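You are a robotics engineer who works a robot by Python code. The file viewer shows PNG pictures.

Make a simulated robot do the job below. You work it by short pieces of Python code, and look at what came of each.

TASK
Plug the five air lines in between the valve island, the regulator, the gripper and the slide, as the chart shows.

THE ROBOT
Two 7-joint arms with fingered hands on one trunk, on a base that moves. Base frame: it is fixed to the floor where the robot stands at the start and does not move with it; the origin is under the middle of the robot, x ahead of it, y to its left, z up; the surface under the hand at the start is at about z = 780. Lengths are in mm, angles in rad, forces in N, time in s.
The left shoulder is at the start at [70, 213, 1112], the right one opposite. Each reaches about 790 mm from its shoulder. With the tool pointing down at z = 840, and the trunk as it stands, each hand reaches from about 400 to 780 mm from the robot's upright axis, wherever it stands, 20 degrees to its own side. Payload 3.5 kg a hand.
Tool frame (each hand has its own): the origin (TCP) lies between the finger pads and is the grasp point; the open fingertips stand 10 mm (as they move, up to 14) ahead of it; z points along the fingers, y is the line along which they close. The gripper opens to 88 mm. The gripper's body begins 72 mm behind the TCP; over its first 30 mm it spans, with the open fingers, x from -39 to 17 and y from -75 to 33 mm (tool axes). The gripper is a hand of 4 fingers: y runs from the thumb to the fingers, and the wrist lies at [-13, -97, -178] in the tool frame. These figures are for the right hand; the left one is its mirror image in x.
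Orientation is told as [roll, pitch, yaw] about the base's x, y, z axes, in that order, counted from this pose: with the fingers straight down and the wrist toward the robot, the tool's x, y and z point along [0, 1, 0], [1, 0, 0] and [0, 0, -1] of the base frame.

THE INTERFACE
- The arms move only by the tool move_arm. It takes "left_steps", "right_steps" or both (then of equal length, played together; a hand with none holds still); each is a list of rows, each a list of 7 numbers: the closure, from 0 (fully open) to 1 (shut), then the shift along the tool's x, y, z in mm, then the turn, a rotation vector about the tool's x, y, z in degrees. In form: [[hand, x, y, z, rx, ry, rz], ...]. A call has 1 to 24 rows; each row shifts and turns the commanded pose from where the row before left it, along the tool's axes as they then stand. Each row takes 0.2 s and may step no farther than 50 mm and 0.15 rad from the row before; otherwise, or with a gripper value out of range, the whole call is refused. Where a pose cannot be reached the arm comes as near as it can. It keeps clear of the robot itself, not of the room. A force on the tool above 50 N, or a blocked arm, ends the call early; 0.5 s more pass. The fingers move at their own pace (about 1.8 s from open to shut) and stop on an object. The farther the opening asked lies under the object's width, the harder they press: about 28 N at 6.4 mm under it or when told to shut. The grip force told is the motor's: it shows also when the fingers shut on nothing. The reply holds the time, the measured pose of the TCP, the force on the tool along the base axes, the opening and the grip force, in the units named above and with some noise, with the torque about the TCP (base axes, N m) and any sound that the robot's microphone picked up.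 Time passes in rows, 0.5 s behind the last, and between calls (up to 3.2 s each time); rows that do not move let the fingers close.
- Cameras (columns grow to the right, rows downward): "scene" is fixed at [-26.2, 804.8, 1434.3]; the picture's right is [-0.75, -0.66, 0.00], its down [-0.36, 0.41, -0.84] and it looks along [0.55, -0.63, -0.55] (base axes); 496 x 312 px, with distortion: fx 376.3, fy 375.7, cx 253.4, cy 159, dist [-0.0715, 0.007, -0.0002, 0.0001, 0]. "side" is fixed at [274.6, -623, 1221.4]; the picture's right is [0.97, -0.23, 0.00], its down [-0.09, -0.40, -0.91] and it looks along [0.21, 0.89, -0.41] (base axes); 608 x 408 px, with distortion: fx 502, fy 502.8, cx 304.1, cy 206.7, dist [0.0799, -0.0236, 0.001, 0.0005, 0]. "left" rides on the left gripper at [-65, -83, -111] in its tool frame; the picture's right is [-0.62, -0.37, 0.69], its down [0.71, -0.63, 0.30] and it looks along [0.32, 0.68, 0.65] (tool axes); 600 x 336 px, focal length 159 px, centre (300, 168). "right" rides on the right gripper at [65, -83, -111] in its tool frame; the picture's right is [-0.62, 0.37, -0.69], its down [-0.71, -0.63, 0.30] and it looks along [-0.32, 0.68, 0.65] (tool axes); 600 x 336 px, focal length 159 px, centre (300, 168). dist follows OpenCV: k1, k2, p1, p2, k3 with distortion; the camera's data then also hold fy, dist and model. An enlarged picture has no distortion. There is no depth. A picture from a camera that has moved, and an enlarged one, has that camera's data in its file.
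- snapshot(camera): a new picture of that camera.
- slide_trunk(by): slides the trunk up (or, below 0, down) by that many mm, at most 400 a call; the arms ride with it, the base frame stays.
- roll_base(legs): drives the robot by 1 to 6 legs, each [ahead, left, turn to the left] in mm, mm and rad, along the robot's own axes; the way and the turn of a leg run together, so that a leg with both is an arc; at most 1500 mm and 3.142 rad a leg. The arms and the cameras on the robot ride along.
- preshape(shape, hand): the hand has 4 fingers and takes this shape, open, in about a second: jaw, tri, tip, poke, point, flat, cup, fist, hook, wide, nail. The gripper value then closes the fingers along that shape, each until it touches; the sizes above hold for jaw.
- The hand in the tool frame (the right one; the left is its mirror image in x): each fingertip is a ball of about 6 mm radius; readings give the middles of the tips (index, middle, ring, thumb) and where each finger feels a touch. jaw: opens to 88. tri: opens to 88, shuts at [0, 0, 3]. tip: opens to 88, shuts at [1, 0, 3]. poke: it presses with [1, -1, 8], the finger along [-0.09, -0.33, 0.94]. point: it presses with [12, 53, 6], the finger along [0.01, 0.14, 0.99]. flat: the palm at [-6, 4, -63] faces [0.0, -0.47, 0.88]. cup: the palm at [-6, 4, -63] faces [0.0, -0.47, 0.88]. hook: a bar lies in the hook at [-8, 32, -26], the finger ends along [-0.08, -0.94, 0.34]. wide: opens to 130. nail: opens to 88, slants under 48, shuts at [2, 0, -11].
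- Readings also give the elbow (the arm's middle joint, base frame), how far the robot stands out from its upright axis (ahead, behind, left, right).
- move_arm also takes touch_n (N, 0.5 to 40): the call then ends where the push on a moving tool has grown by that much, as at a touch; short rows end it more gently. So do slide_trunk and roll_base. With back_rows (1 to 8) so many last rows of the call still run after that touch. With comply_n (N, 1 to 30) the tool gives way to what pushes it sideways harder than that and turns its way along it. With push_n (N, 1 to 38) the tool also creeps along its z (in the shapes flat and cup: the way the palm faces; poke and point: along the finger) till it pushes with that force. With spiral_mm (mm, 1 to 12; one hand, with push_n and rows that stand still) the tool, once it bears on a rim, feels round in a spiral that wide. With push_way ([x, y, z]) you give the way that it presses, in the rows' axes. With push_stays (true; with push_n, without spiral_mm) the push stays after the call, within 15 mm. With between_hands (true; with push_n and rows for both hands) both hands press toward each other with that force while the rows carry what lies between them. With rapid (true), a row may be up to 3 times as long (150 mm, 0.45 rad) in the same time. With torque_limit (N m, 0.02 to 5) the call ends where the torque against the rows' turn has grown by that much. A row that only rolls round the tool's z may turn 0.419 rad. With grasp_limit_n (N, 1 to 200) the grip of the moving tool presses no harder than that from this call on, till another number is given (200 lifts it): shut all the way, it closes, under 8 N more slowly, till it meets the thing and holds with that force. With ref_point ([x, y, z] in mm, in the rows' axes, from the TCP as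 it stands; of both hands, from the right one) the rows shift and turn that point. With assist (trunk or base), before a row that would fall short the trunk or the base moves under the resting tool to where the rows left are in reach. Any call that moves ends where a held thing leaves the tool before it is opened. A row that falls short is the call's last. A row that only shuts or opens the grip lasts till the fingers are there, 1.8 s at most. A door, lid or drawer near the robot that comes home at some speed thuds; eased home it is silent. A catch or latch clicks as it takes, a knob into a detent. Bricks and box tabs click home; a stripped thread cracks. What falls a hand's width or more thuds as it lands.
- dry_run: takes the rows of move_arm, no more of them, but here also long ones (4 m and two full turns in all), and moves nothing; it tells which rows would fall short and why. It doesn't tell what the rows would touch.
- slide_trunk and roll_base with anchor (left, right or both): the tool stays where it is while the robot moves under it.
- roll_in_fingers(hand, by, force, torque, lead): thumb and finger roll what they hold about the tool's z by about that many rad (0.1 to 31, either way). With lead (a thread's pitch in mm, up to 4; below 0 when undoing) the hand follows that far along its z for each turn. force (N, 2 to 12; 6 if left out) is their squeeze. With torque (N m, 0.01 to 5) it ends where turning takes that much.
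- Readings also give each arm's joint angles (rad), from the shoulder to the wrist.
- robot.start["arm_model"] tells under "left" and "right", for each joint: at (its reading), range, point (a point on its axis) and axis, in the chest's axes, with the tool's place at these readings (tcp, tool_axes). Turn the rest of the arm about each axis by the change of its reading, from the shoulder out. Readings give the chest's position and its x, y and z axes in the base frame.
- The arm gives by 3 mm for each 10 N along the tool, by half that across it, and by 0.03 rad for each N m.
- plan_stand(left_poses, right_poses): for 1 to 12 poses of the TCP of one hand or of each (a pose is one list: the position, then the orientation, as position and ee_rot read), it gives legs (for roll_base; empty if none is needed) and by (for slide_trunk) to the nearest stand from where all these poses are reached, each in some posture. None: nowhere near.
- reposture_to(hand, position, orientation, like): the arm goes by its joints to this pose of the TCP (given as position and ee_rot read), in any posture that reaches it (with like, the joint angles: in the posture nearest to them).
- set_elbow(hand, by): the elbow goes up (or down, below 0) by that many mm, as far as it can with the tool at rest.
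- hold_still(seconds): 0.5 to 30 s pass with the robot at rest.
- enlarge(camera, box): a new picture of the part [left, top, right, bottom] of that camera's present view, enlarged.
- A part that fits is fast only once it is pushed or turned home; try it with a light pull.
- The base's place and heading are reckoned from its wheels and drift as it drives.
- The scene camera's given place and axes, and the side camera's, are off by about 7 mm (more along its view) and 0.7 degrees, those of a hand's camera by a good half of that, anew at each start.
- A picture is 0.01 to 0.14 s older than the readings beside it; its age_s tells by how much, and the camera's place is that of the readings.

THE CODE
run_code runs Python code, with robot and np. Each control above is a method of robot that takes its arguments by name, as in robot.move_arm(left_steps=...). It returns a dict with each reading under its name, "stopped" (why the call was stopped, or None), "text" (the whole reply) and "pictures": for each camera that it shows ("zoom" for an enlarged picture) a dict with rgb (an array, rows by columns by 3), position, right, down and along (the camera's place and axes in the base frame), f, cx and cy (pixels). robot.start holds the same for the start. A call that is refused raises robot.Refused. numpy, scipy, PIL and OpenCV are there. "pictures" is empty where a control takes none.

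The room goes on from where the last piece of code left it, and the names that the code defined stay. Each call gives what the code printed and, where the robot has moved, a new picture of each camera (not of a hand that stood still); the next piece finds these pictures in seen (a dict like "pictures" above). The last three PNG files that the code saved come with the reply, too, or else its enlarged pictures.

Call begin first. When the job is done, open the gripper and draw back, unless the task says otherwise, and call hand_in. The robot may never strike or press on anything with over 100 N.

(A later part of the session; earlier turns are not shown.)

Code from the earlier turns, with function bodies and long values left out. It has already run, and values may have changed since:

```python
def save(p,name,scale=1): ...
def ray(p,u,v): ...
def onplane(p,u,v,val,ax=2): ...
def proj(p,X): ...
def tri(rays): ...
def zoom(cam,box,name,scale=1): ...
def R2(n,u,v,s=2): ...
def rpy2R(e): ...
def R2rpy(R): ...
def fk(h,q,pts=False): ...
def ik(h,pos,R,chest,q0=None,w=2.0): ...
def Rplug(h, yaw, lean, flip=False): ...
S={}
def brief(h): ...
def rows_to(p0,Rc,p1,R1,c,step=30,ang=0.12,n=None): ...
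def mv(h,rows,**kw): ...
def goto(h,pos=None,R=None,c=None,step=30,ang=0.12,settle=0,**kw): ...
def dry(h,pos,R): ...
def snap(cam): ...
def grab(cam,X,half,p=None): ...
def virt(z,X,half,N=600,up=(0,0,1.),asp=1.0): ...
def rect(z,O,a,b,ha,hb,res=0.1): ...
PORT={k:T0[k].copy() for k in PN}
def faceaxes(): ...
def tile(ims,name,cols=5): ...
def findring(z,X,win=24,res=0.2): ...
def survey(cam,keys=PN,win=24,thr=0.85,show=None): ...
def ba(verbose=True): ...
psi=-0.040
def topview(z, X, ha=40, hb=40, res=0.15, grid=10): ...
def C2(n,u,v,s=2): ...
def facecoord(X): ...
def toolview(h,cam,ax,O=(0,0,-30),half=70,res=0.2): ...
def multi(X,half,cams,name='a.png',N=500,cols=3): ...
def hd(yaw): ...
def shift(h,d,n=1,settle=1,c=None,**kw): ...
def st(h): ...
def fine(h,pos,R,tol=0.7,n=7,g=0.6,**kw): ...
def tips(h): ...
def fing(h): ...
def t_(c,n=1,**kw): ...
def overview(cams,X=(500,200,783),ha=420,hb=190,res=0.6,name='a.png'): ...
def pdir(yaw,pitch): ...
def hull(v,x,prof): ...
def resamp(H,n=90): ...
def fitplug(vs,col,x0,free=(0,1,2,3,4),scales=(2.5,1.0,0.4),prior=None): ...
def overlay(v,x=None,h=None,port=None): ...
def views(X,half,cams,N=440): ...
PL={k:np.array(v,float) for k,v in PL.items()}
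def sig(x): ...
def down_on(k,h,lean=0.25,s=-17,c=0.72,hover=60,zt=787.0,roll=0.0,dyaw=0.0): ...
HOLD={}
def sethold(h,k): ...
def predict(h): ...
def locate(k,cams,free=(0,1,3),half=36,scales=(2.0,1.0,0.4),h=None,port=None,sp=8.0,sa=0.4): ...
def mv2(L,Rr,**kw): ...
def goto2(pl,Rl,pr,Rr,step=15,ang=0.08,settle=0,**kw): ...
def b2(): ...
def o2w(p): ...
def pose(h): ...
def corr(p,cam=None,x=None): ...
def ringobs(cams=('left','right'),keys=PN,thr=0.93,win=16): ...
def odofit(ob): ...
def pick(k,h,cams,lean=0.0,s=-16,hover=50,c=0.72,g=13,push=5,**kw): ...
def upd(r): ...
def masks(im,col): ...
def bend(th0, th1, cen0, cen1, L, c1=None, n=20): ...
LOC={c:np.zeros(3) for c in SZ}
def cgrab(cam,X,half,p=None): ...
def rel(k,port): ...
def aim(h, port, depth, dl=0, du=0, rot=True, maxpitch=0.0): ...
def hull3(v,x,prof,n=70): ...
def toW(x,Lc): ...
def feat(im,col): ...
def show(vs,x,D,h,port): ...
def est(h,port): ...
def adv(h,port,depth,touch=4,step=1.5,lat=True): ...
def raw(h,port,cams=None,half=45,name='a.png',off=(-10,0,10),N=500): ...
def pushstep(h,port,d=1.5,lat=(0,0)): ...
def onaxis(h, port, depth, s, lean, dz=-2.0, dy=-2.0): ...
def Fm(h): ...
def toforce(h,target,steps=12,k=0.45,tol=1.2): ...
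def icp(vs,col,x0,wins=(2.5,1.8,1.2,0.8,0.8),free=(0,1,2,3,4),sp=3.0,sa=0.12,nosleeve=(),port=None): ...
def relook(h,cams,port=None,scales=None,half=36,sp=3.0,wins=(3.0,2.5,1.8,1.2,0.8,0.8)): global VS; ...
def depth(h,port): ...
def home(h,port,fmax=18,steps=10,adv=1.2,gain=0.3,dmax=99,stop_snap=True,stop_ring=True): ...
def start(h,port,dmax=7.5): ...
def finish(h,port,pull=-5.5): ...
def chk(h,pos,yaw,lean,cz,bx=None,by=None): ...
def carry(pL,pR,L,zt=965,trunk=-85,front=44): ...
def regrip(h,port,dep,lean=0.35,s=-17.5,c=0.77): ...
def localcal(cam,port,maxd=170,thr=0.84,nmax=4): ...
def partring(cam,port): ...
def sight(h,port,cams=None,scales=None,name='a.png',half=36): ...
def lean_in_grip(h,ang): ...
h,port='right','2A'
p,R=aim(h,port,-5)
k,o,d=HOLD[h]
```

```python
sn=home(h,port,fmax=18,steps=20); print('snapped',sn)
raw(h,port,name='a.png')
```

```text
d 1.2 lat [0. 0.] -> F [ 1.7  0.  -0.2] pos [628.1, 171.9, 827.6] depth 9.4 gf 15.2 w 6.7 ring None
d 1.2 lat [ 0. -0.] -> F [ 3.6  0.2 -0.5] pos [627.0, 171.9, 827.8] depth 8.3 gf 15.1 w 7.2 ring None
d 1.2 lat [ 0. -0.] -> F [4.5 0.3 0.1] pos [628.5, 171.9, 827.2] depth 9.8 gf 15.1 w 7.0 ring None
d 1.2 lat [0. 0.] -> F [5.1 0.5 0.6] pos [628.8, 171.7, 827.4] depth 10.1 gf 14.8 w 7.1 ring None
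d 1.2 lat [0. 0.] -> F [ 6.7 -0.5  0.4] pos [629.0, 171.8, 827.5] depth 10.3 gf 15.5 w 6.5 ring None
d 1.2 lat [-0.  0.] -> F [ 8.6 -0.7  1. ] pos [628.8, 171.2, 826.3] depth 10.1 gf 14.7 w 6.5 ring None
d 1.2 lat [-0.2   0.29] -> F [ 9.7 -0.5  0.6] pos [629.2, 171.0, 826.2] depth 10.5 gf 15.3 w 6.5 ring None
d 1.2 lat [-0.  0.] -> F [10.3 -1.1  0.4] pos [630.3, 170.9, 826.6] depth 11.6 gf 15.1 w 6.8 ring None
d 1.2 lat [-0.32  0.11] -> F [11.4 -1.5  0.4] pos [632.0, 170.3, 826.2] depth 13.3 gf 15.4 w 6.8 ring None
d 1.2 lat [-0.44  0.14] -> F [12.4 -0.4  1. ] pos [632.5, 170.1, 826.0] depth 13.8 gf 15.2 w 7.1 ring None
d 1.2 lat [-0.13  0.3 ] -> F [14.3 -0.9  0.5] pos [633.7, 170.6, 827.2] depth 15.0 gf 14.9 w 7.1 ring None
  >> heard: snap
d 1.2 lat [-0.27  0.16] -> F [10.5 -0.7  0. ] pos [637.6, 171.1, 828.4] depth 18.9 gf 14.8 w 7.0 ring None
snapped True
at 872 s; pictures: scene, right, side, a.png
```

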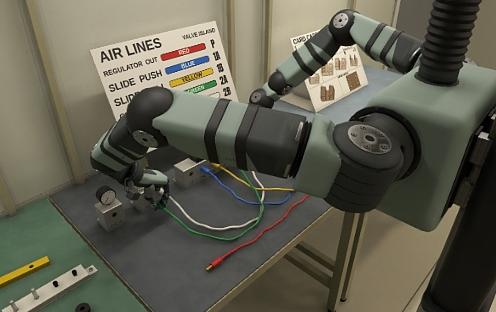

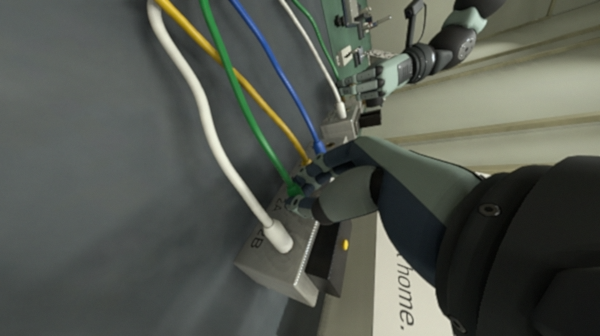

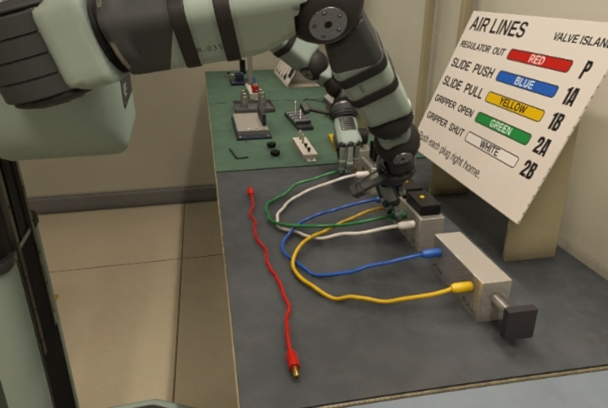

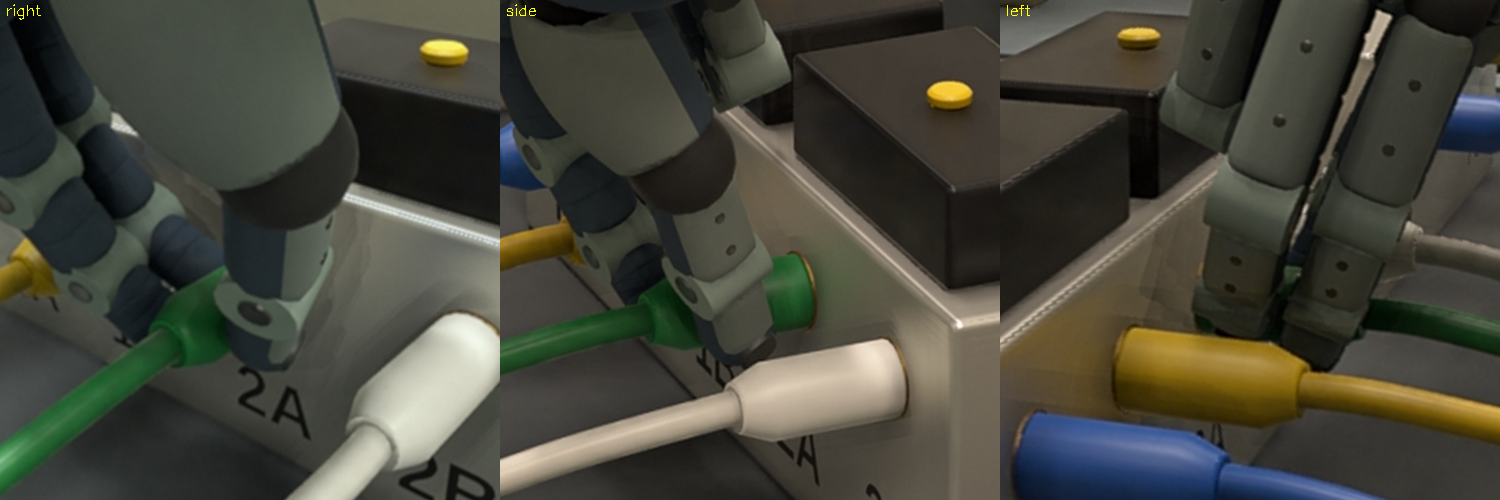

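```python
finish(h,port)
goto('right',[610,190,895],Rplug('right',0,0),step=15); brief('right')
raw('right','2A',cams=['right','side','left'],name='b.png')
sight('left','OPEN',name='a.png')
```

```text
force [13.4 -0.6  0.9] pos [637.5, 169.1, 828.3]
force [-5.5  0.2 -1.6] pos [635.6, 170.0, 828.9]
force [ 4.8 -1.   1.4] pos [636.4, 170.3, 828.0]
force [ 0.8  0.6 -0.3] pos [637.9, 168.8, 827.9]
right t 887.6 pos [637.9, 168.5, 827.9] rot [-0.351, 0.003, 1.53] F [-0.3, 0.8, 0.3] M [0.01, -0.01, -0.01] w 20.9 gf 0.1 stop None
  tips [[8.1, 17.4, 3.0], [-7.3, 16.6, 3.0], [-20.9, -6.0, -47.9], [-0.5, -17.4, 2.5]] touch None
right t 890.3 pos [611.5, 171.2, 884.3] rot [-0.353, 0.003, 1.53] F [0.5, -0.6, 0.0] M [0.03, 0.01, -0.01] w 20.9 gf 0.0 stop None
right t 891.9 pos [610.3, 188.5, 894.2] rot [0.003, -0.001, 1.571] F [-0.6, 0.2, -0.4] M [0.01, 0.02, 0.02] w 20.9 gf 0.1 stop None
  loc left [0. 0. 0.] []
    partial ring left (array([ 0.41, -1.02,  1.13]), 40)
  loc scene [-0.  0. -0.] [('OUT', 0.97, [-0.0, 0.0, -0.0]), ('P', 0.96, [-0.0, 0.0, 0.0])]
  loc right [0. 0. 0.] []
    partial ring right (array([ 2.01, -0.44,  0.55]), 72)
gL [634.7  436.14 823.  ] [ 0.05 -0.09] rms 0.28 [32, 0, 15, 39, 0, 8, 40, 5] moved [ 0.31 -2.94 -1.33]  in hand [17.98 -2.78  4.3 ] [ 0.99 -0.09  0.1 ]
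  gL tip vs OPEN: depth -14.2 left 2.9 up -3.5  yaw 0.086 pitch -0.091
at 892 s; pictures: scene, right, side, b.png, a.png
```

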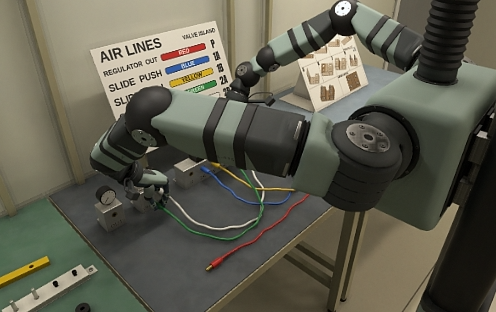

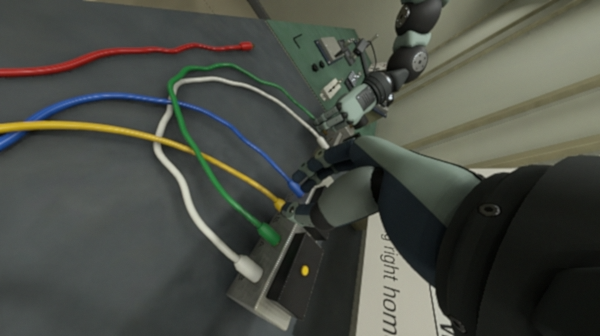

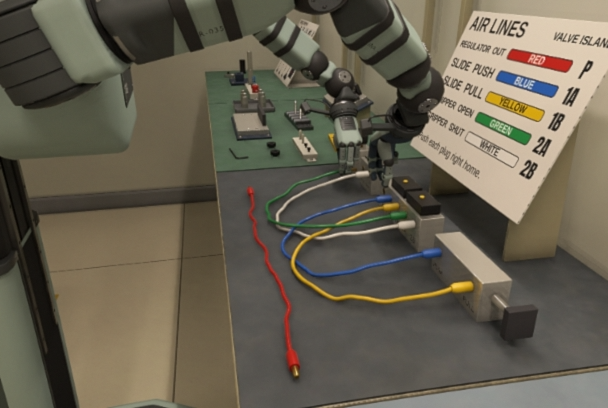

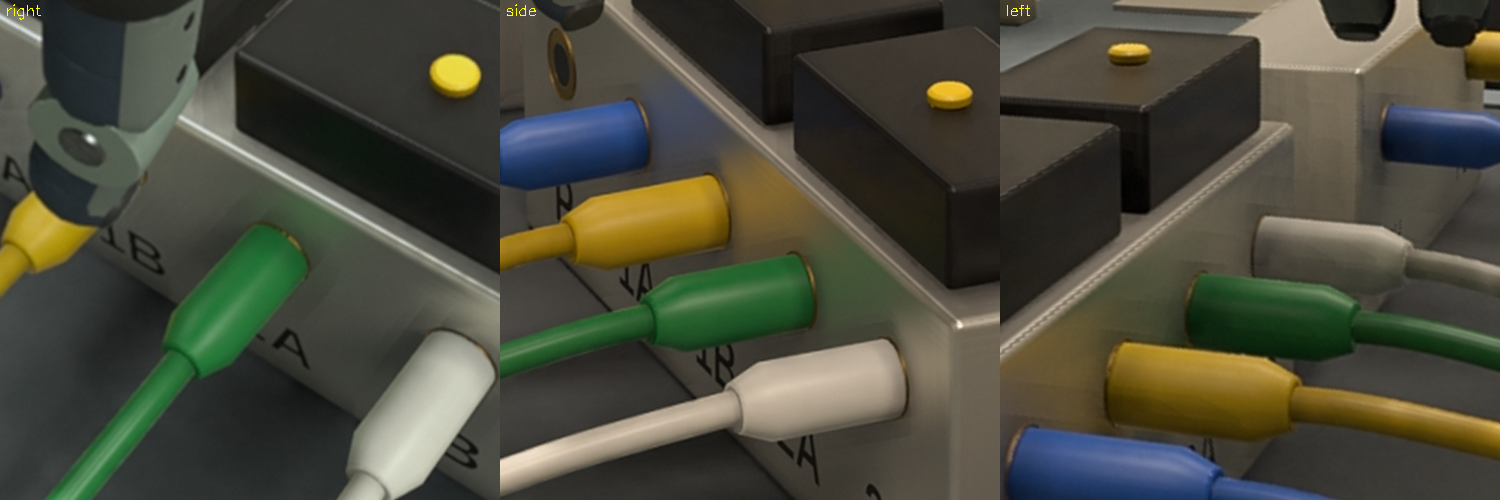

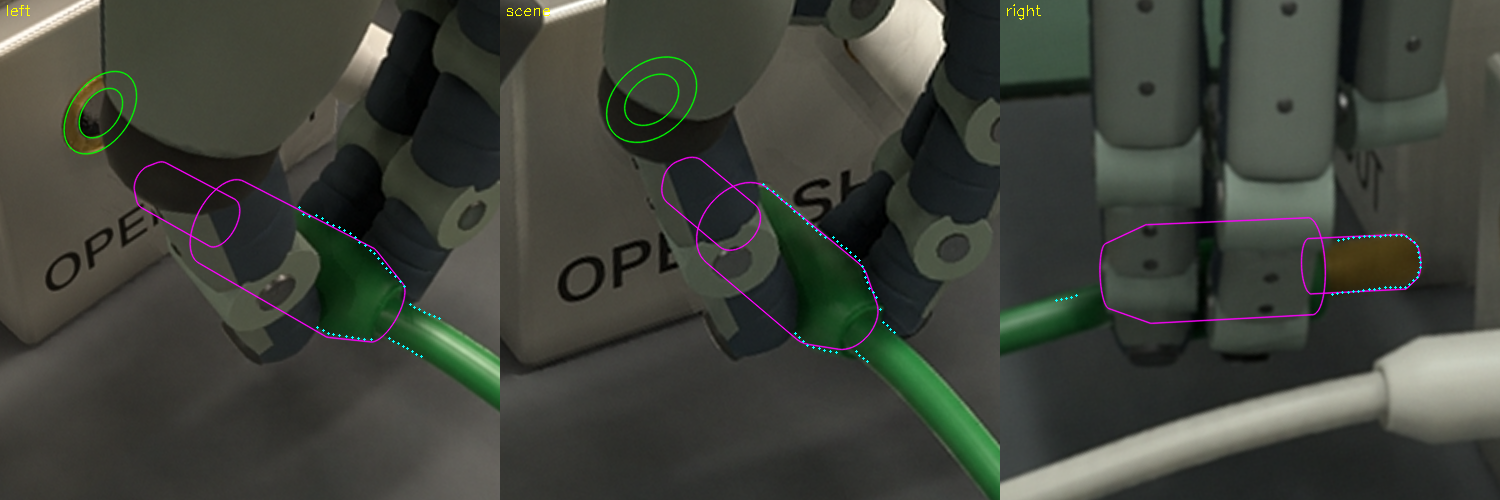

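```python
h,port='left','OPEN'
brief(h); fing(h)
p,R=aim(h,port,-7); goto(h,p,R,step=4,touch_n=3); fine(h,p,R,tol=0.6); brief(h); fing(h); sight(h,port)
```

```text
left t 891.9 pos [616.6, 434.1, 827.2] rot [0.005, 0.003, -1.613] F [-0.5, 0.4, 0.4] M [-0.01, -0.04, 0.01] w 2.8 gf 13.5 stop None
  tips [[-6.0, 6.4, 3.3], [7.2, 8.4, 4.5], [20.8, -2.3, -54.6], [-0.1, -10.7, 2.9]] touch [[-5.0, 6.2, 3.4], [6.5, 5.4, 4.5], None, [0.4, -7.8, 2.8]]
left t 896.0 pos [625.2, 433.3, 826.7] rot [0.097, 0.008, -1.7] F [-0.8, -0.4, -1.0] M [-0.03, -0.01, -0.03] w 2.8 gf 12.9 stop None
  tips [[-6.0, 6.4, 3.3], [7.2, 8.4, 4.5], [20.8, -2.3, -54.6], [-0.1, -10.7, 2.9]] touch [[-6.1, 6.5, 2.4], [6.7, 4.3, 4.3], None, [-0.2, -8.3, 2.9]]
  loc left [0. 0. 0.] []
    partial ring left (array([-0.58, -0.4 , -0.23]), 35)
  loc scene [-0.  0. -0.] [('OUT', 0.97, [-0.0, 0.0, -0.0]), ('P', 0.96, [-0.0, 0.0, 0.0])]
  loc right [0. 0. 0.] []
    partial ring right (array([ 2.02, -0.41,  0.6 ]), 71)
gL [642.21 434.43 824.65] [-0.01  0.03] rms 0.26 [26, 4, 11, 37, 1, 10, 44, 1] moved [-1.51  0.7   0.46]  in hand [16.45 -3.29  3.69] [ 0.99 -0.12  0.07]
  gL tip vs OPEN: depth -6.6 left 0.6 up 0.1  yaw 0.031 pitch 0.030
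at 896 s; pictures: scene, left, side, a.png
```

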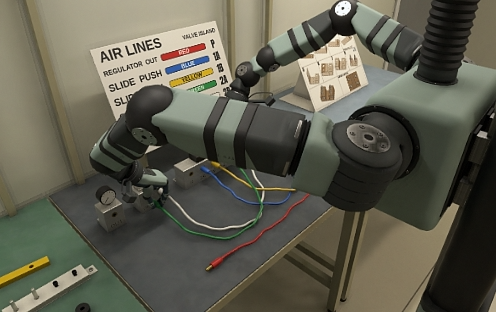

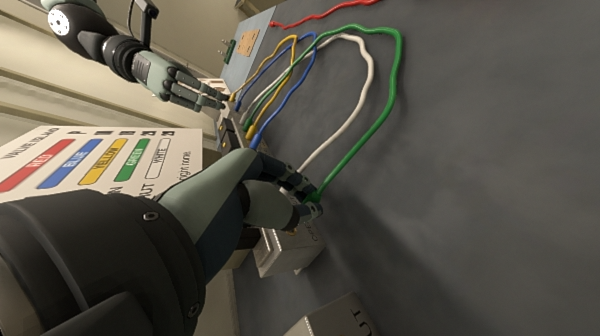

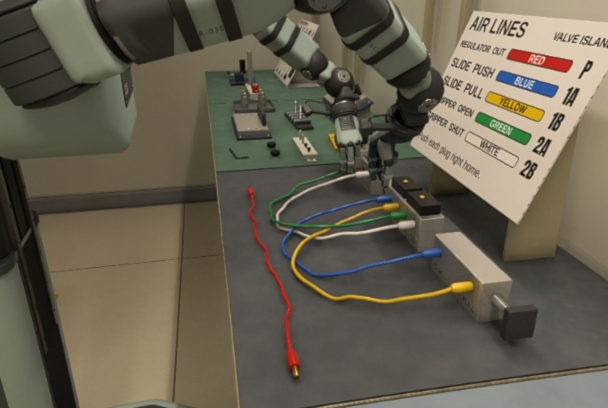

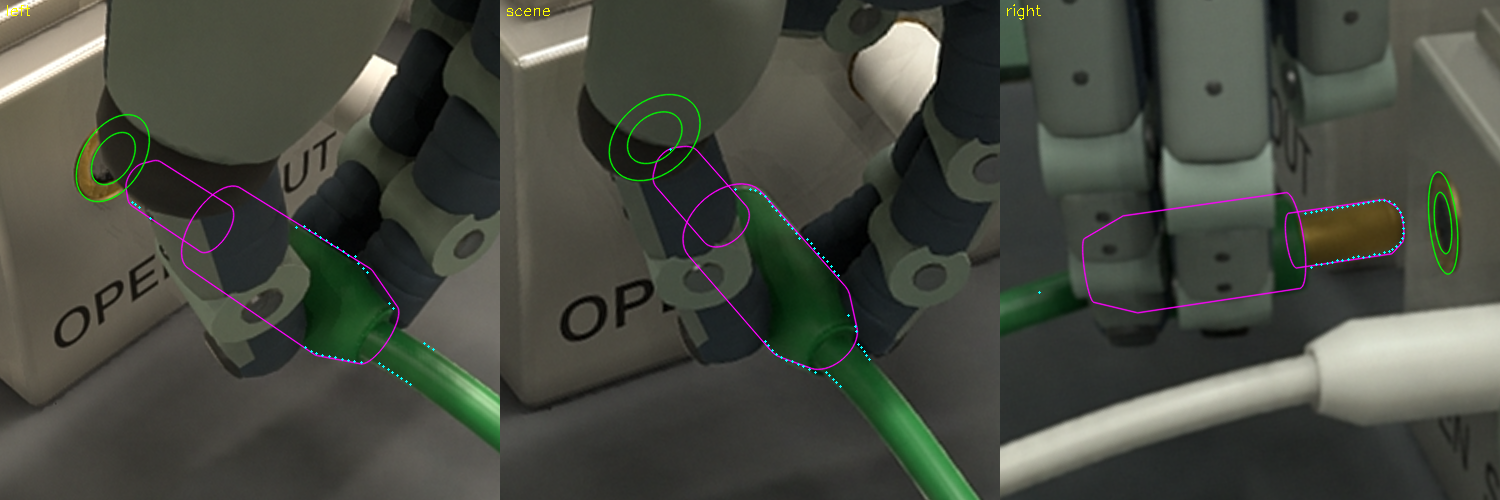

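```python
ok=start(h,port,dmax=8); fing(h); e=sight(h,port)
```

```text
gL tip vs OPEN: depth -3.2 left -0.8 up 0.5  yaw 0.031 pitch 0.028
left t 900.5 pos [635.6, 432.6, 828.7] rot [0.094, 0.008, -1.7] F [-1.7, -1.5, 0.4] M [0.0, 0.02, 0.02] w 2.8 gf 13.5 stop None
  gL tip vs OPEN: depth 3.9 left 0.4 up 2.0  yaw 0.031 pitch 0.027
d 1.2 lat [-0.11 -0.29] -> F [ 3.5 -0.6 -0.5] pos [637.0, 432.1, 827.1] depth 5.3 gf 12.9 w 2.8 ring None
d 1.2 lat [-0. -0.] -> F [ 4.5 -0.5 -0.6] pos [637.4, 432.1, 827.0] depth 5.7 gf 12.6 w 2.9 ring None
d 1.2 lat [-0. -0.] -> F [ 6.4 -0.5  0.1] pos [637.7, 431.7, 825.9] depth 6.0 gf 12.9 w 2.9 ring None
d 1.2 lat [-0.  0.] -> F [ 8.  -0.6  0.7] pos [639.4, 431.2, 827.5] depth 7.7 gf 13.2 w 2.9 ring None
d 1.2 lat [-0.19  0.21] -> F [ 6.3 -0.4  0.3] pos [640.6, 432.7, 828.2] depth 8.8 gf 13.3 w 2.9 ring None
  tips [[-6.8, 7.1, 3.3], [5.9, 8.2, 3.8], [20.8, -2.3, -54.6], [-1.0, -11.6, 3.4]] touch [[-6.1, 5.5, 2.9], [6.1, 5.1, 3.8], None, [-1.6, -7.8, 3.8]]
  loc left [0. 0. 0.] []
    partial ring left (array([ 0.27,  0.36, -0.06]), 20)
  loc scene [-0.  0. -0.] [('OUT', 0.97, [-0.0, 0.0, -0.0]), ('P', 0.96, [-0.0, 0.0, 0.0])]
  loc right [0. 0. 0.] []
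    partial ring right (array([ 0.12, -0.27, -0.42]), 53)
gL [657.72 433.37 823.74] [0.04 0.06] rms 0.26 [31, 0, 18, 40, 0, 10, 10, 18] moved [ 0.12 -0.42 -2.29]  in hand [16.41 -2.87  5.98] [ 0.99 -0.17  0.03]
  gL tip vs OPEN: depth 8.9 left 0.9 up -0.4  yaw 0.075 pitch 0.056
at 906 s; pictures: scene, left, side, a.png
```

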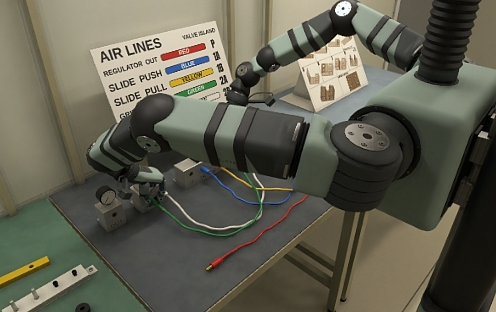

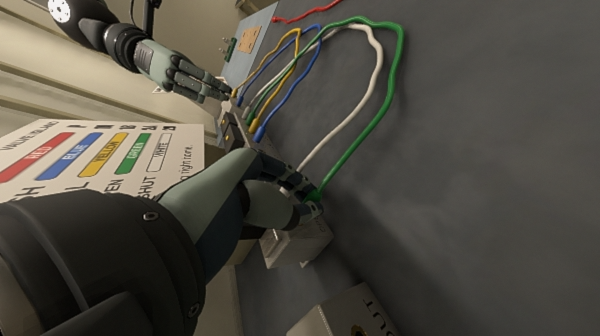

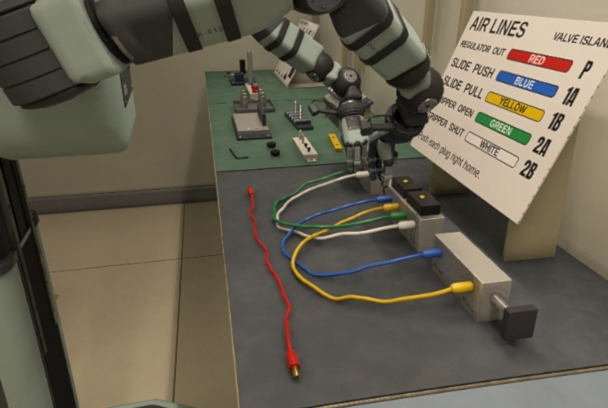

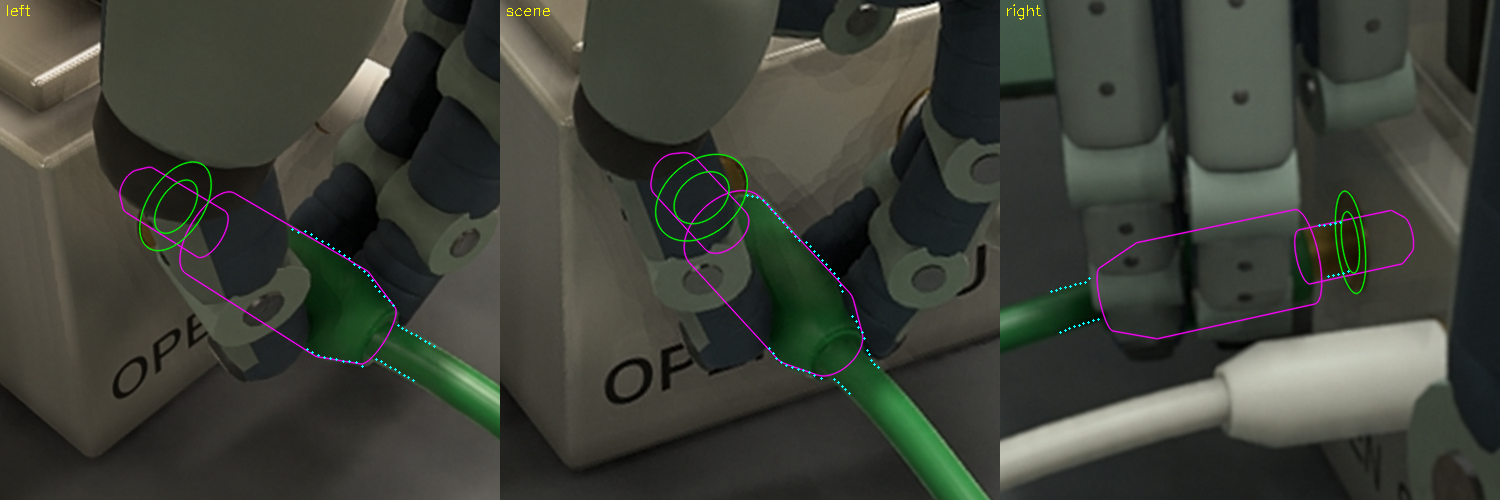

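```python
regrip(h,port,8.8); raw(h,port)
```

```text
force [-0.1  0.6  0.4] pos [638.4, 432.7, 828.1]
left t 910.3 pos [637.3, 433.6, 828.3] rot [0.094, 0.006, -1.699] F [0.9, 0.6, 0.0] M [-0.04, -0.03, 0.04] w 21.2 gf 0.1 stop None
  tips [[-7.1, 15.9, 3.2], [7.4, 17.6, 3.7], [21.1, -5.8, -46.7], [0.8, -16.9, 2.7]] touch None
left t 913.8 pos [638.5, 434.3, 826.3] rot [0.346, 0.001, -1.606] F [0.0, -0.3, -0.5] M [0.01, 0.01, -0.01] w 21.0 gf 0.0 stop None
  tips [[-7.1, 15.9, 3.2], [7.0, 16.3, 2.8], [21.1, -5.8, -46.7], [0.8, -16.9, 2.7]] touch None
left t 917.4 pos [639.2, 435.4, 826.7] rot [0.346, 0.001, -1.606] F [-1.7, 0.2, -0.1] M [0.0, -0.03, 0.0] w 7.4 gf 15.1 stop None
  tips [[-9.4, 10.4, 2.7], [6.6, 11.6, 3.3], [21.1, -3.2, -54.8], [0.0, -9.6, 2.2]] touch [[-6.5, 6.3, 4.3], [7.7, 6.8, 3.0], None, [-0.6, -5.8, 1.5]]
at 918 s; pictures: scene, left, side, a.png
```

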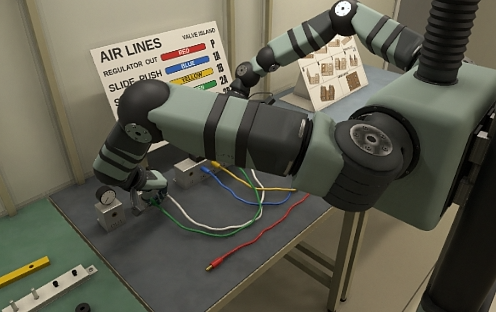

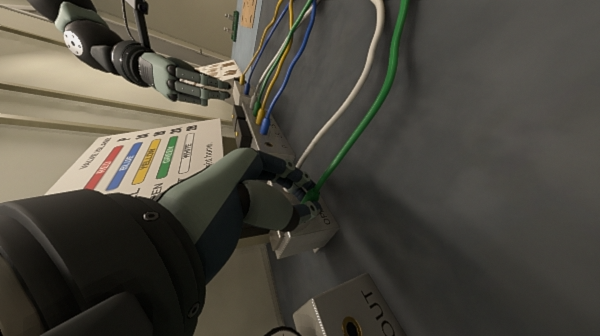

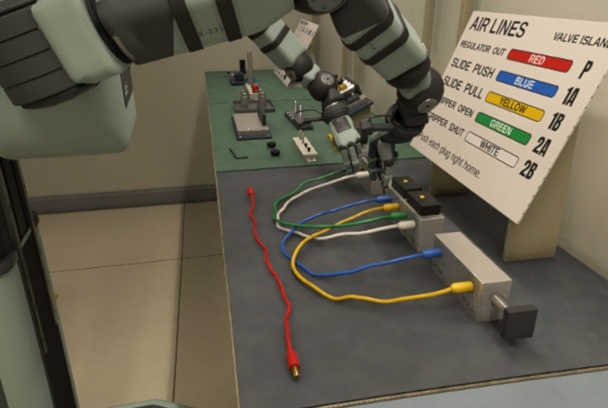

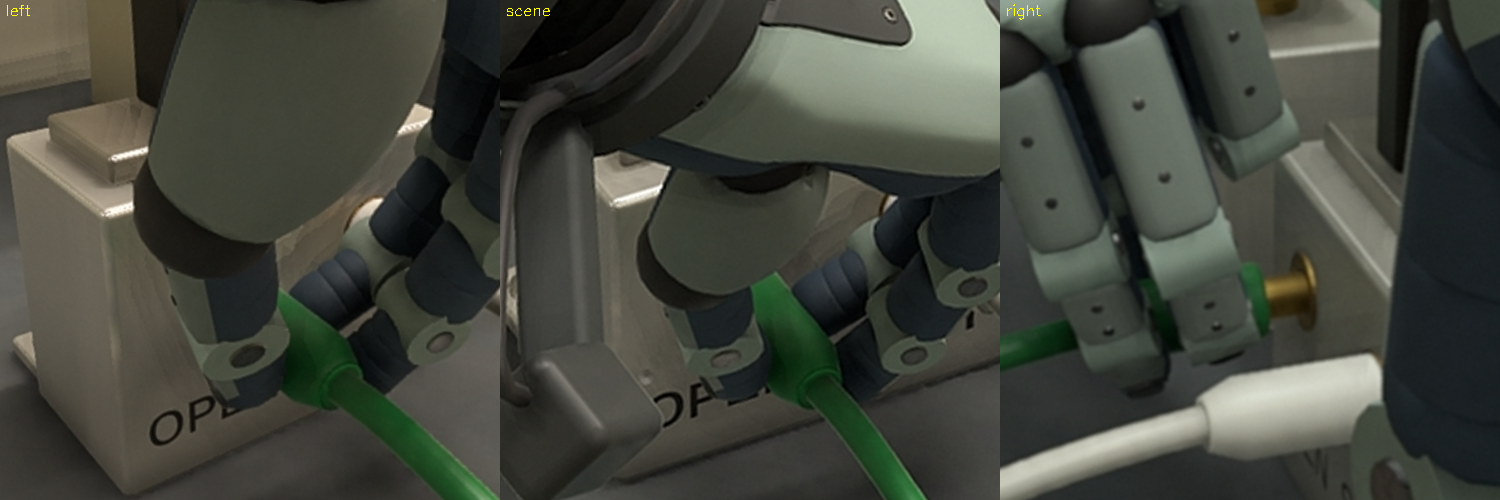

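```python
sn=home(h,port,fmax=18,steps=20); print('snapped',sn)
raw(h,port,name='a.png')
```

```text
d 1.2 lat [-0. -0.] -> F [ 3.3 -1.1 -0.1] pos [639.8, 434.6, 829.0] depth 9.4 gf 15.0 w 6.7 ring None
d 1.2 lat [-0.34 -0.03] -> F [ 3.4 -1.1 -0.1] pos [640.2, 432.7, 828.1] depth 9.9 gf 14.9 w 6.7 ring None
d 1.2 lat [-0.33 -0.03] -> F [ 5.2 -0.5 -0.3] pos [641.0, 431.9, 828.2] depth 10.7 gf 14.7 w 8.5 ring None
d 1.2 lat [-0. -0.] -> F [ 7.2 -0.3 -0.2] pos [641.3, 431.7, 828.2] depth 11.1 gf 14.9 w 8.6 ring None
d 1.2 lat [-0. -0.] -> F [ 8.5  0.7 -0.2] pos [642.3, 432.7, 826.4] depth 12.0 gf 14.9 w 8.6 ring None
d 1.2 lat [ 0. -0.] -> F [ 9.7  0.6 -0.1] pos [642.6, 433.8, 827.3] depth 12.3 gf 14.5 w 8.1 ring None
d 1.2 lat [ 0. -0.] -> F [10.4  0.  -0.1] pos [643.5, 433.2, 827.5] depth 13.2 gf 14.4 w 7.7 ring None
d 1.2 lat [ 0. -0.] -> F [10.8  0.1  0. ] pos [643.9, 433.5, 827.5] depth 13.6 gf 15.0 w 6.6 ring None
d 1.2 lat [0. 0.] -> F [13.   0.7  0.7] pos [644.4, 432.8, 827.0] depth 14.1 gf 15.1 w 6.6 ring None
d 1.2 lat [0.22 0.2 ] -> F [13.5  0.4  0.2] pos [644.7, 432.8, 827.2] depth 14.4 gf 14.7 w 6.6 ring None
d 1.2 lat [0. 0.] -> F [15.7  1.2  1.6] pos [645.3, 432.9, 827.8] depth 15.0 gf 14.5 w 6.6 ring None
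d 1.2 lat [0.35 0.47] -> F [16.4  1.   1. ] pos [645.6, 432.9, 827.9] depth 15.3 gf 14.6 w 6.6 ring None
  >> heard: snap
d 1.2 lat [0.3 0.3] -> F [12.5  0.2  0.4] pos [648.9, 434.0, 827.5] depth 18.5 gf 15.1 w 6.6 ring None
snapped True
at 931 s; pictures: scene, left, side, a.png
```

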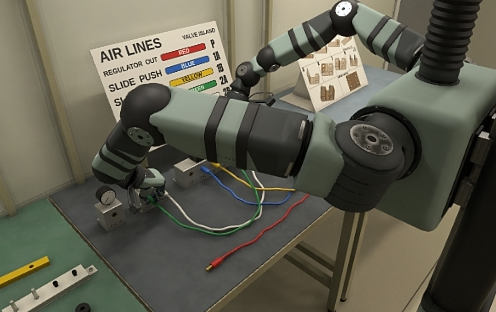

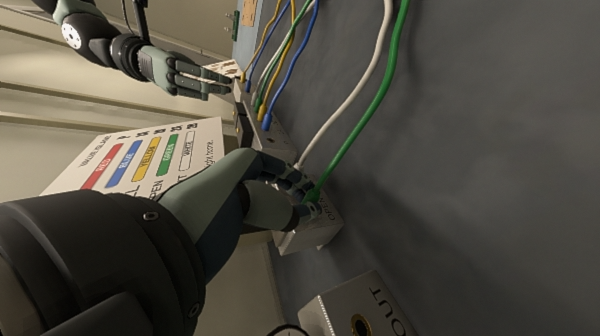

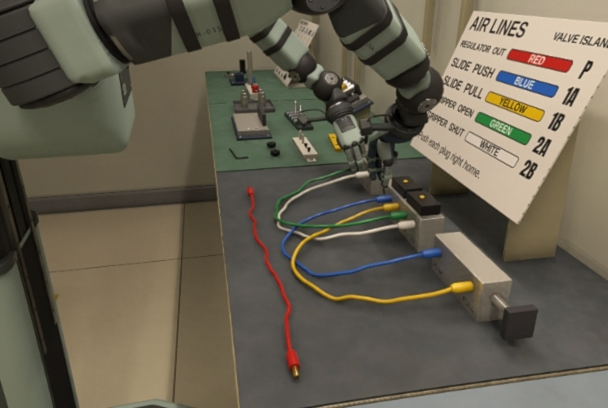

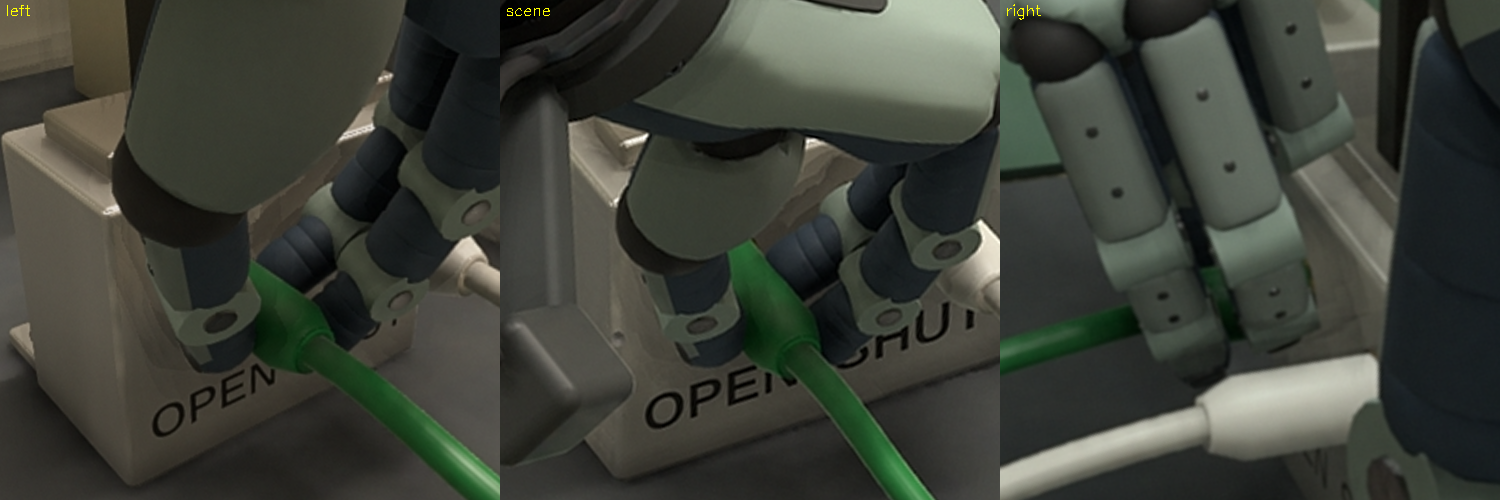

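```python
finish(h,port)
raw(h,port,cams=['left','scene','right'],name='a.png')
print(S['chest position'], {k:v for k,v in S.items() if 'base' in k})
n,a,b=faceaxes()
for by in (198,260,300,350,400):
    print('by',by)
    for hh,pp,yw,ln,cz in [('left',PORT['OUT']-45*n,psi,0,1156),('left',PORT['OUT']-15*n,psi,0.35,1156),('right',PORT['P']-45*n,psi,0,1156),('right',PORT['P']-15*n,psi,0.35,1156),('left',[401,442,790],1.53,0,1245),('right',[377,-122,790],-1.61,0,1245)]:
        print('  ',hh,np.round(pp),ln,chk(hh,pp,yw,ln,cz,68,by))
```

```text
force [12.5  0.2  0.4] pos [648.9, 434.0, 827.5]
force [-5.1 -0.8 -1.7] pos [645.4, 434.9, 826.4]
force [ 4.  -0.5  0.9] pos [647.4, 434.4, 826.4]
force [-0.2 -0.3 -0.1] pos [646.4, 434.0, 828.5]
left t 943.3 pos [646.0, 434.2, 828.4] rot [0.354, -0.003, -1.608] F [0.3, 0.2, -0.2] M [-0.04, -0.03, -0.01] w 21.3 gf 0.0 stop None
  tips [[-7.1, 16.1, 2.5], [7.0, 17.6, 2.9], [21.3, -5.5, -46.3], [0.8, -17.7, 2.7]] touch None
left t 946.2 pos [621.7, 434.2, 883.4] rot [0.356, -0.003, -1.608] F [-0.1, 0.3, 0.4] M [-0.02, -0.01, 0.01] w 21.3 gf 0.1 stop None
[68.6, 197.9, 1155.7] {}
by 198
   left [624. 530. 825.] 0 [ 1.6  0.6  0.4  0.6 -0.5 -1.3 -1.7] e0 m0.61
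   left [654. 529. 825.] 0.35 [ 1.7  0.6  0.2  0.9 -0.7 -0.8 -1.8] e0 m0.74
   right [614. 291. 825.] 0 [ 1.6 -0.1  0.9  0.9  0.4 -0.6 -1.7] e0 m0.33
   right [644. 289. 825.] 0.35 [ 1.6  0.   1.   1.1  0.3 -0.2 -1.9] e0 m0.42
   left [401 442 790] 0 [ 1.5  0.8  0.2  2.1 -0.6  1.  -1.3] e0 m0.37
   right [ 377 -122  790] 0 [ 1.5  1.1  0.1  2.1 -0.7  0.8 -1.5] e0 m0.39
by 260
   left [624. 530. 825.] 0 [ 1.7  0.5  0.2  0.8 -0.6 -1.  -1.5] e0 m0.81
   left [654. 529. 825.] 0.35 [ 1.8  0.5  0.1  1.1 -0.7 -0.6 -1.8] e0 m0.77
   right [614. 291. 825.] 0 [ 1.7  0.1  0.9  1.1  0.3 -0.6 -1.7] e0 m0.51
   right [644. 289. 825.] 0.35 [ 1.7  0.2  0.8  1.3  0.2 -0.2 -1.8] e0 m0.56
   left [401 442 790] 0 [ 1.4  0.7  0.5  2.2 -0.3  1.2 -1.2] e0 m0.35
   right [ 377 -122  790] 0 [ 1.7  1.2 -0.1  2.  -0.6  0.6 -1.4] e0 m0.50
by 300
   left [624. 530. 825.] 0 [ 1.7  0.4  0.2  1.  -0.6 -0.9 -1.5] e0 m0.82
   left [654. 529. 825.] 0.35 [ 1.8  0.4  0.1  1.2 -0.7 -0.5 -1.7] e0 m0.81
   right [614. 291. 825.] 0 [ 1.7  0.2  0.8  1.2  0.2 -0.6 -1.7] e0 m0.59
   right [644. 289. 825.] 0.35 [ 1.8  0.2  0.7  1.4  0.  -0.2 -1.8] e0 m0.62
   left [401 442 790] 0 [ 1.4  0.5  0.6  2.1  0.4  1.2 -0.4] e0 m0.36
   right [ 377 -122  790] 0 [ 1.4  1.6  0.6  1.9 -0.2  0.4 -1.6] e0 m0.58
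by 350
   left [624. 530. 825.] 0 [ 1.8  0.3  0.2  1.  -0.5 -0.8 -1.5] e0 m0.74
   left [654. 529. 825.] 0.35 [ 1.8  0.3  0.1  1.2 -0.6 -0.4 -1.7] e0 m0.74
   right [614. 291. 825.] 0 [ 1.8  0.3  0.6  1.2  0.  -0.6 -1.6] e0 m0.66
   right [644. 289. 825.] 0.35 [ 1.8  0.3  0.5  1.4 -0.1 -0.2 -1.8] e0 m0.67
   left [401 442 790] 0 [ 1.   0.6  1.2  2.1  0.6  1.3 -0.7] e0 m0.42
   right [ 377 -122  790] 0 [ 1.3  1.6  0.8  1.8 -0.2  0.2 -1.6] e0 m0.71
by 400
   left [624. 530. 825.] 0 [ 1.8  0.3  0.3  1.1 -0.4 -0.8 -1.5] e0 m0.68
   left [654. 529. 825.] 0.35 [ 1.8  0.3  0.2  1.3 -0.4 -0.4 -1.8] e0 m0.69
   right [614. 291. 825.] 0 [ 1.8  0.3  0.4  1.2 -0.2 -0.7 -1.6] e0 m0.70
   right [644. 289. 825.] 0.35 [ 1.9  0.3  0.3  1.4 -0.3 -0.3 -1.8] e0 m0.70
   left [401 442 790] 0 [ 0.8  0.5  1.4  2.   0.2  1.4 -1.2] e0 m0.48
   right [ 377 -122  790] 0 [ 1.2  1.6  0.8  1.6 -0.2  0.  -1.6] e0 m0.88
at 946 s; pictures: scene, left, side, a.png
```

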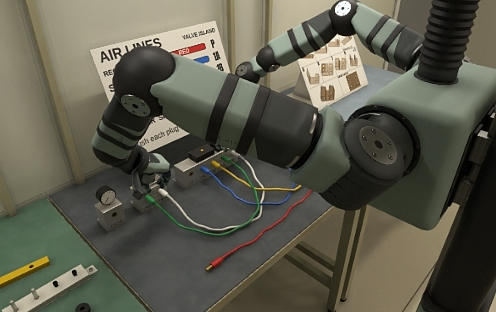

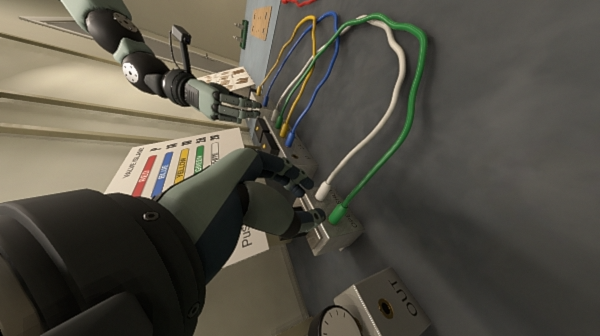

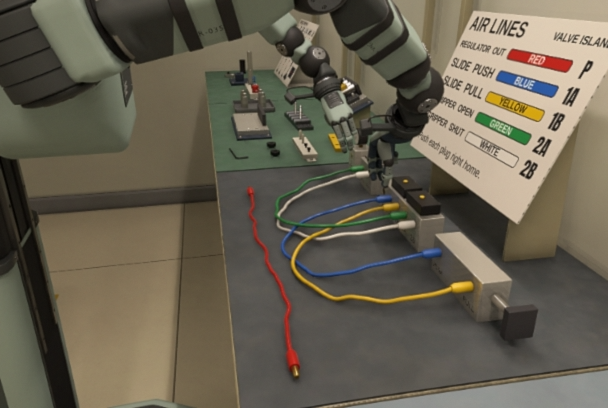

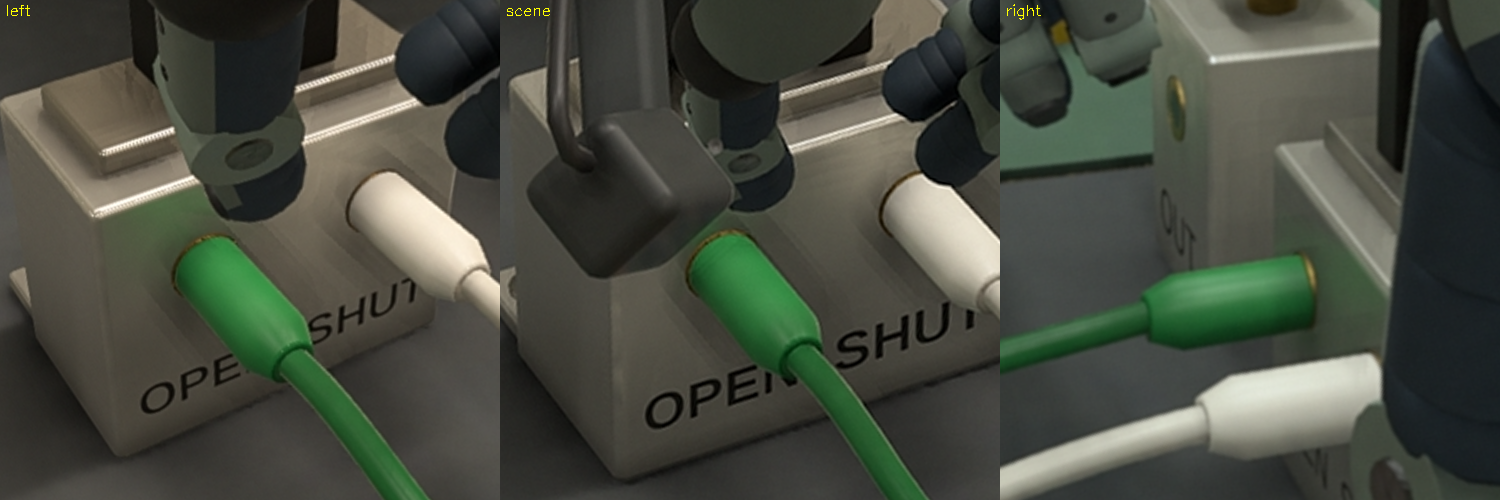

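```python
p,R=pose('left'); goto('left',p+[-20,0,10],Rplug('left',psi,0),step=15)
r=upd(robot.slide_trunk(by=88)); print(r['stopped'],S['chest position'])
r=goto2(np.array([415,440,885.]),Rplug('left',1.2,0),np.array([395,-115,885.]),Rplug('right',-1.25,0),step=25); b2()
LOC['left']=np.zeros(3); LOC['right']=np.zeros(3)
PL['rR']=np.array([377,-138,787,-1.61,0]); PL['rL']=np.array([401,458,787,1.53,0])
ims=locate('rR',['right','side'],scales=(4,2,1,0.4))+locate('rL',['left','scene'],scales=(4,2,1,0.4))
tile(ims,'a.png',2)
```

```text
None [69.5, 197.4, 1242.6]
left t 953.1 pos [413.6, 437.6, 885.6] rot [0.0, 0.003, -0.369] F [0.5, -0.5, 0.3] M [0.03, 0.02, -0.01] w 21.3 gf 0.1 stop None
right t 953.1 pos [395.7, -113.1, 885.1] rot [0.003, 0.005, 0.321] F [0.0, -0.6, 0.5] M [-0.01, -0.01, 0.02] w 20.9 gf 0.1 stop None
rR [ 375.27 -136.72  787.  ] [-1.61  0.  ] score 0.99
rL [400.26 458.98 787.  ] [1.53 0.  ] score 1.02
at 953 s; pictures: scene, right, left, side, a.png
```

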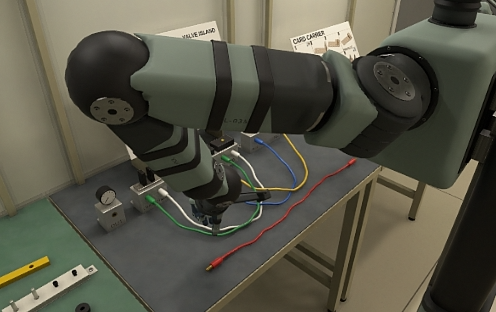

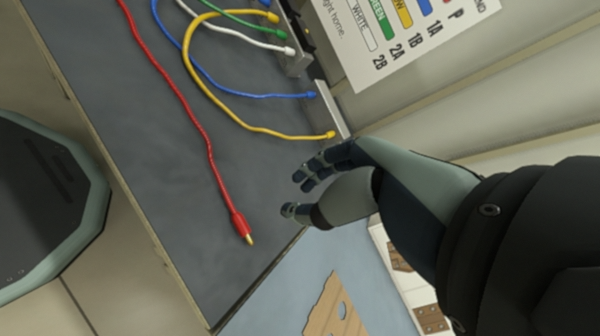

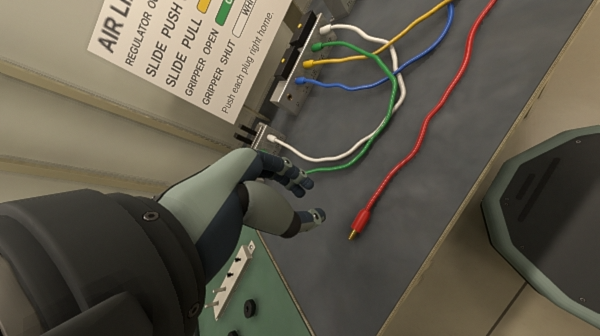

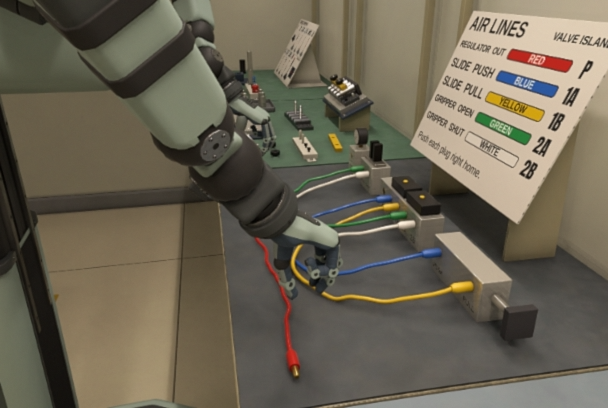

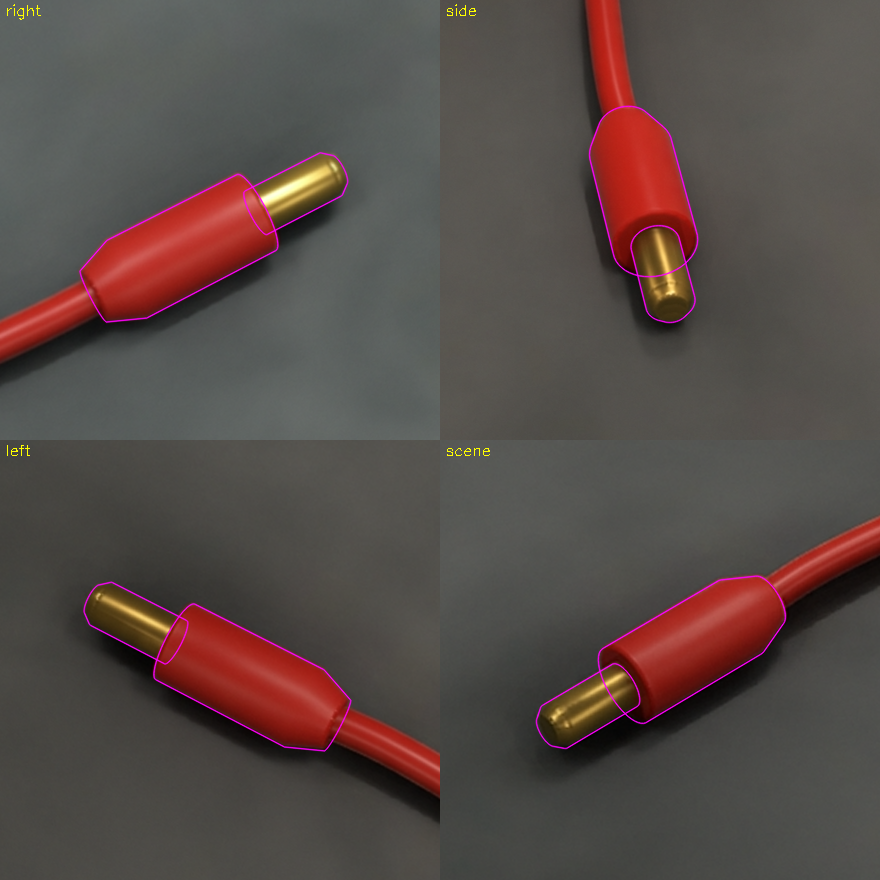

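```python
ims=pick('rR','right',['right','side'],s=-15.5,c=0.72); tile(ims,'a.png',2)
```

```text
STOPPED: stopped in row 6 (right hand): the force on the tool changed by as much as was asked; the commanded pose now lies on the row's line, as far along as the tool got
right t 961.6 pos [375.0, -121.0, 790.6] rot [-0.001, -0.003, -0.038] F [0.4, 0.0, 0.4] M [0.0, -0.01, 0.01] w 23.4 gf 0.1 stop stopped in row 6 (right hand): the force on the tool changed by as much as was asked; the commanded pose now lies on the row's line, as far along as the tool got
aim [ 375.88 -121.23  790.  ]
  tips [[7.6, 18.0, 2.5], [-7.4, 18.2, 3.3], [-20.9, -6.0, -47.9], [0.2, -19.0, 3.2]] touch None
[[ 393.28 -114.09  788.15]
 [ 392.92 -129.09  787.36]
 [ 356.03 -120.08  787.34]]
right t 962.8 pos [375.9, -120.7, 789.1] rot [-0.001, -0.003, -0.038] F [0.1, -1.1, 4.5] M [-0.04, 0.05, 0.05] w 24.8 gf 0.1 stop None
right t 964.9 pos [375.5, -120.7, 789.3] rot [-0.001, -0.001, -0.038] F [-1.4, 0.4, 6.7] M [0.06, 0.09, -0.01] w 6.9 gf 7.6 stop None
  tips [[8.1, 8.0, 2.9], [-7.1, 7.8, 3.5], [-21.1, -6.9, -51.9], [-0.9, -12.3, 3.3]] touch [[6.6, 3.8, 3.5], [-6.4, 4.5, 2.5], None, [0.4, -12.8, 6.4]]
[[ 383.8  -112.91  786.4 ]
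 [ 383.03 -128.09  785.81]
 [ 363.18 -121.14  785.99]]
right t 967.0 pos [374.8, -121.5, 803.6] rot [-0.001, -0.003, -0.038] F [0.5, -0.2, -0.3] M [0.0, 0.0, 0.01] w 5.6 gf 13.1 stop None
  tips [[7.6, 6.3, 4.2], [-8.3, 6.6, 3.3], [-21.1, -2.4, -55.2], [-0.9, -14.2, 3.1]] touch [[6.8, 3.1, 4.7], [-7.4, 4.0, 3.5], None, [-0.7, -9.2, 3.4]]
rR [ 371.87 -136.55  801.18] [-1.62  0.04] rms 0.20 [36, 0, 17, 55, 28, 5] moved [ 0.65  0.33 -0.93]  in hand [-15.15  -2.36   2.43] [-1.   -0.01 -0.04]
at 967 s; pictures: scene, right, side, a.png
```

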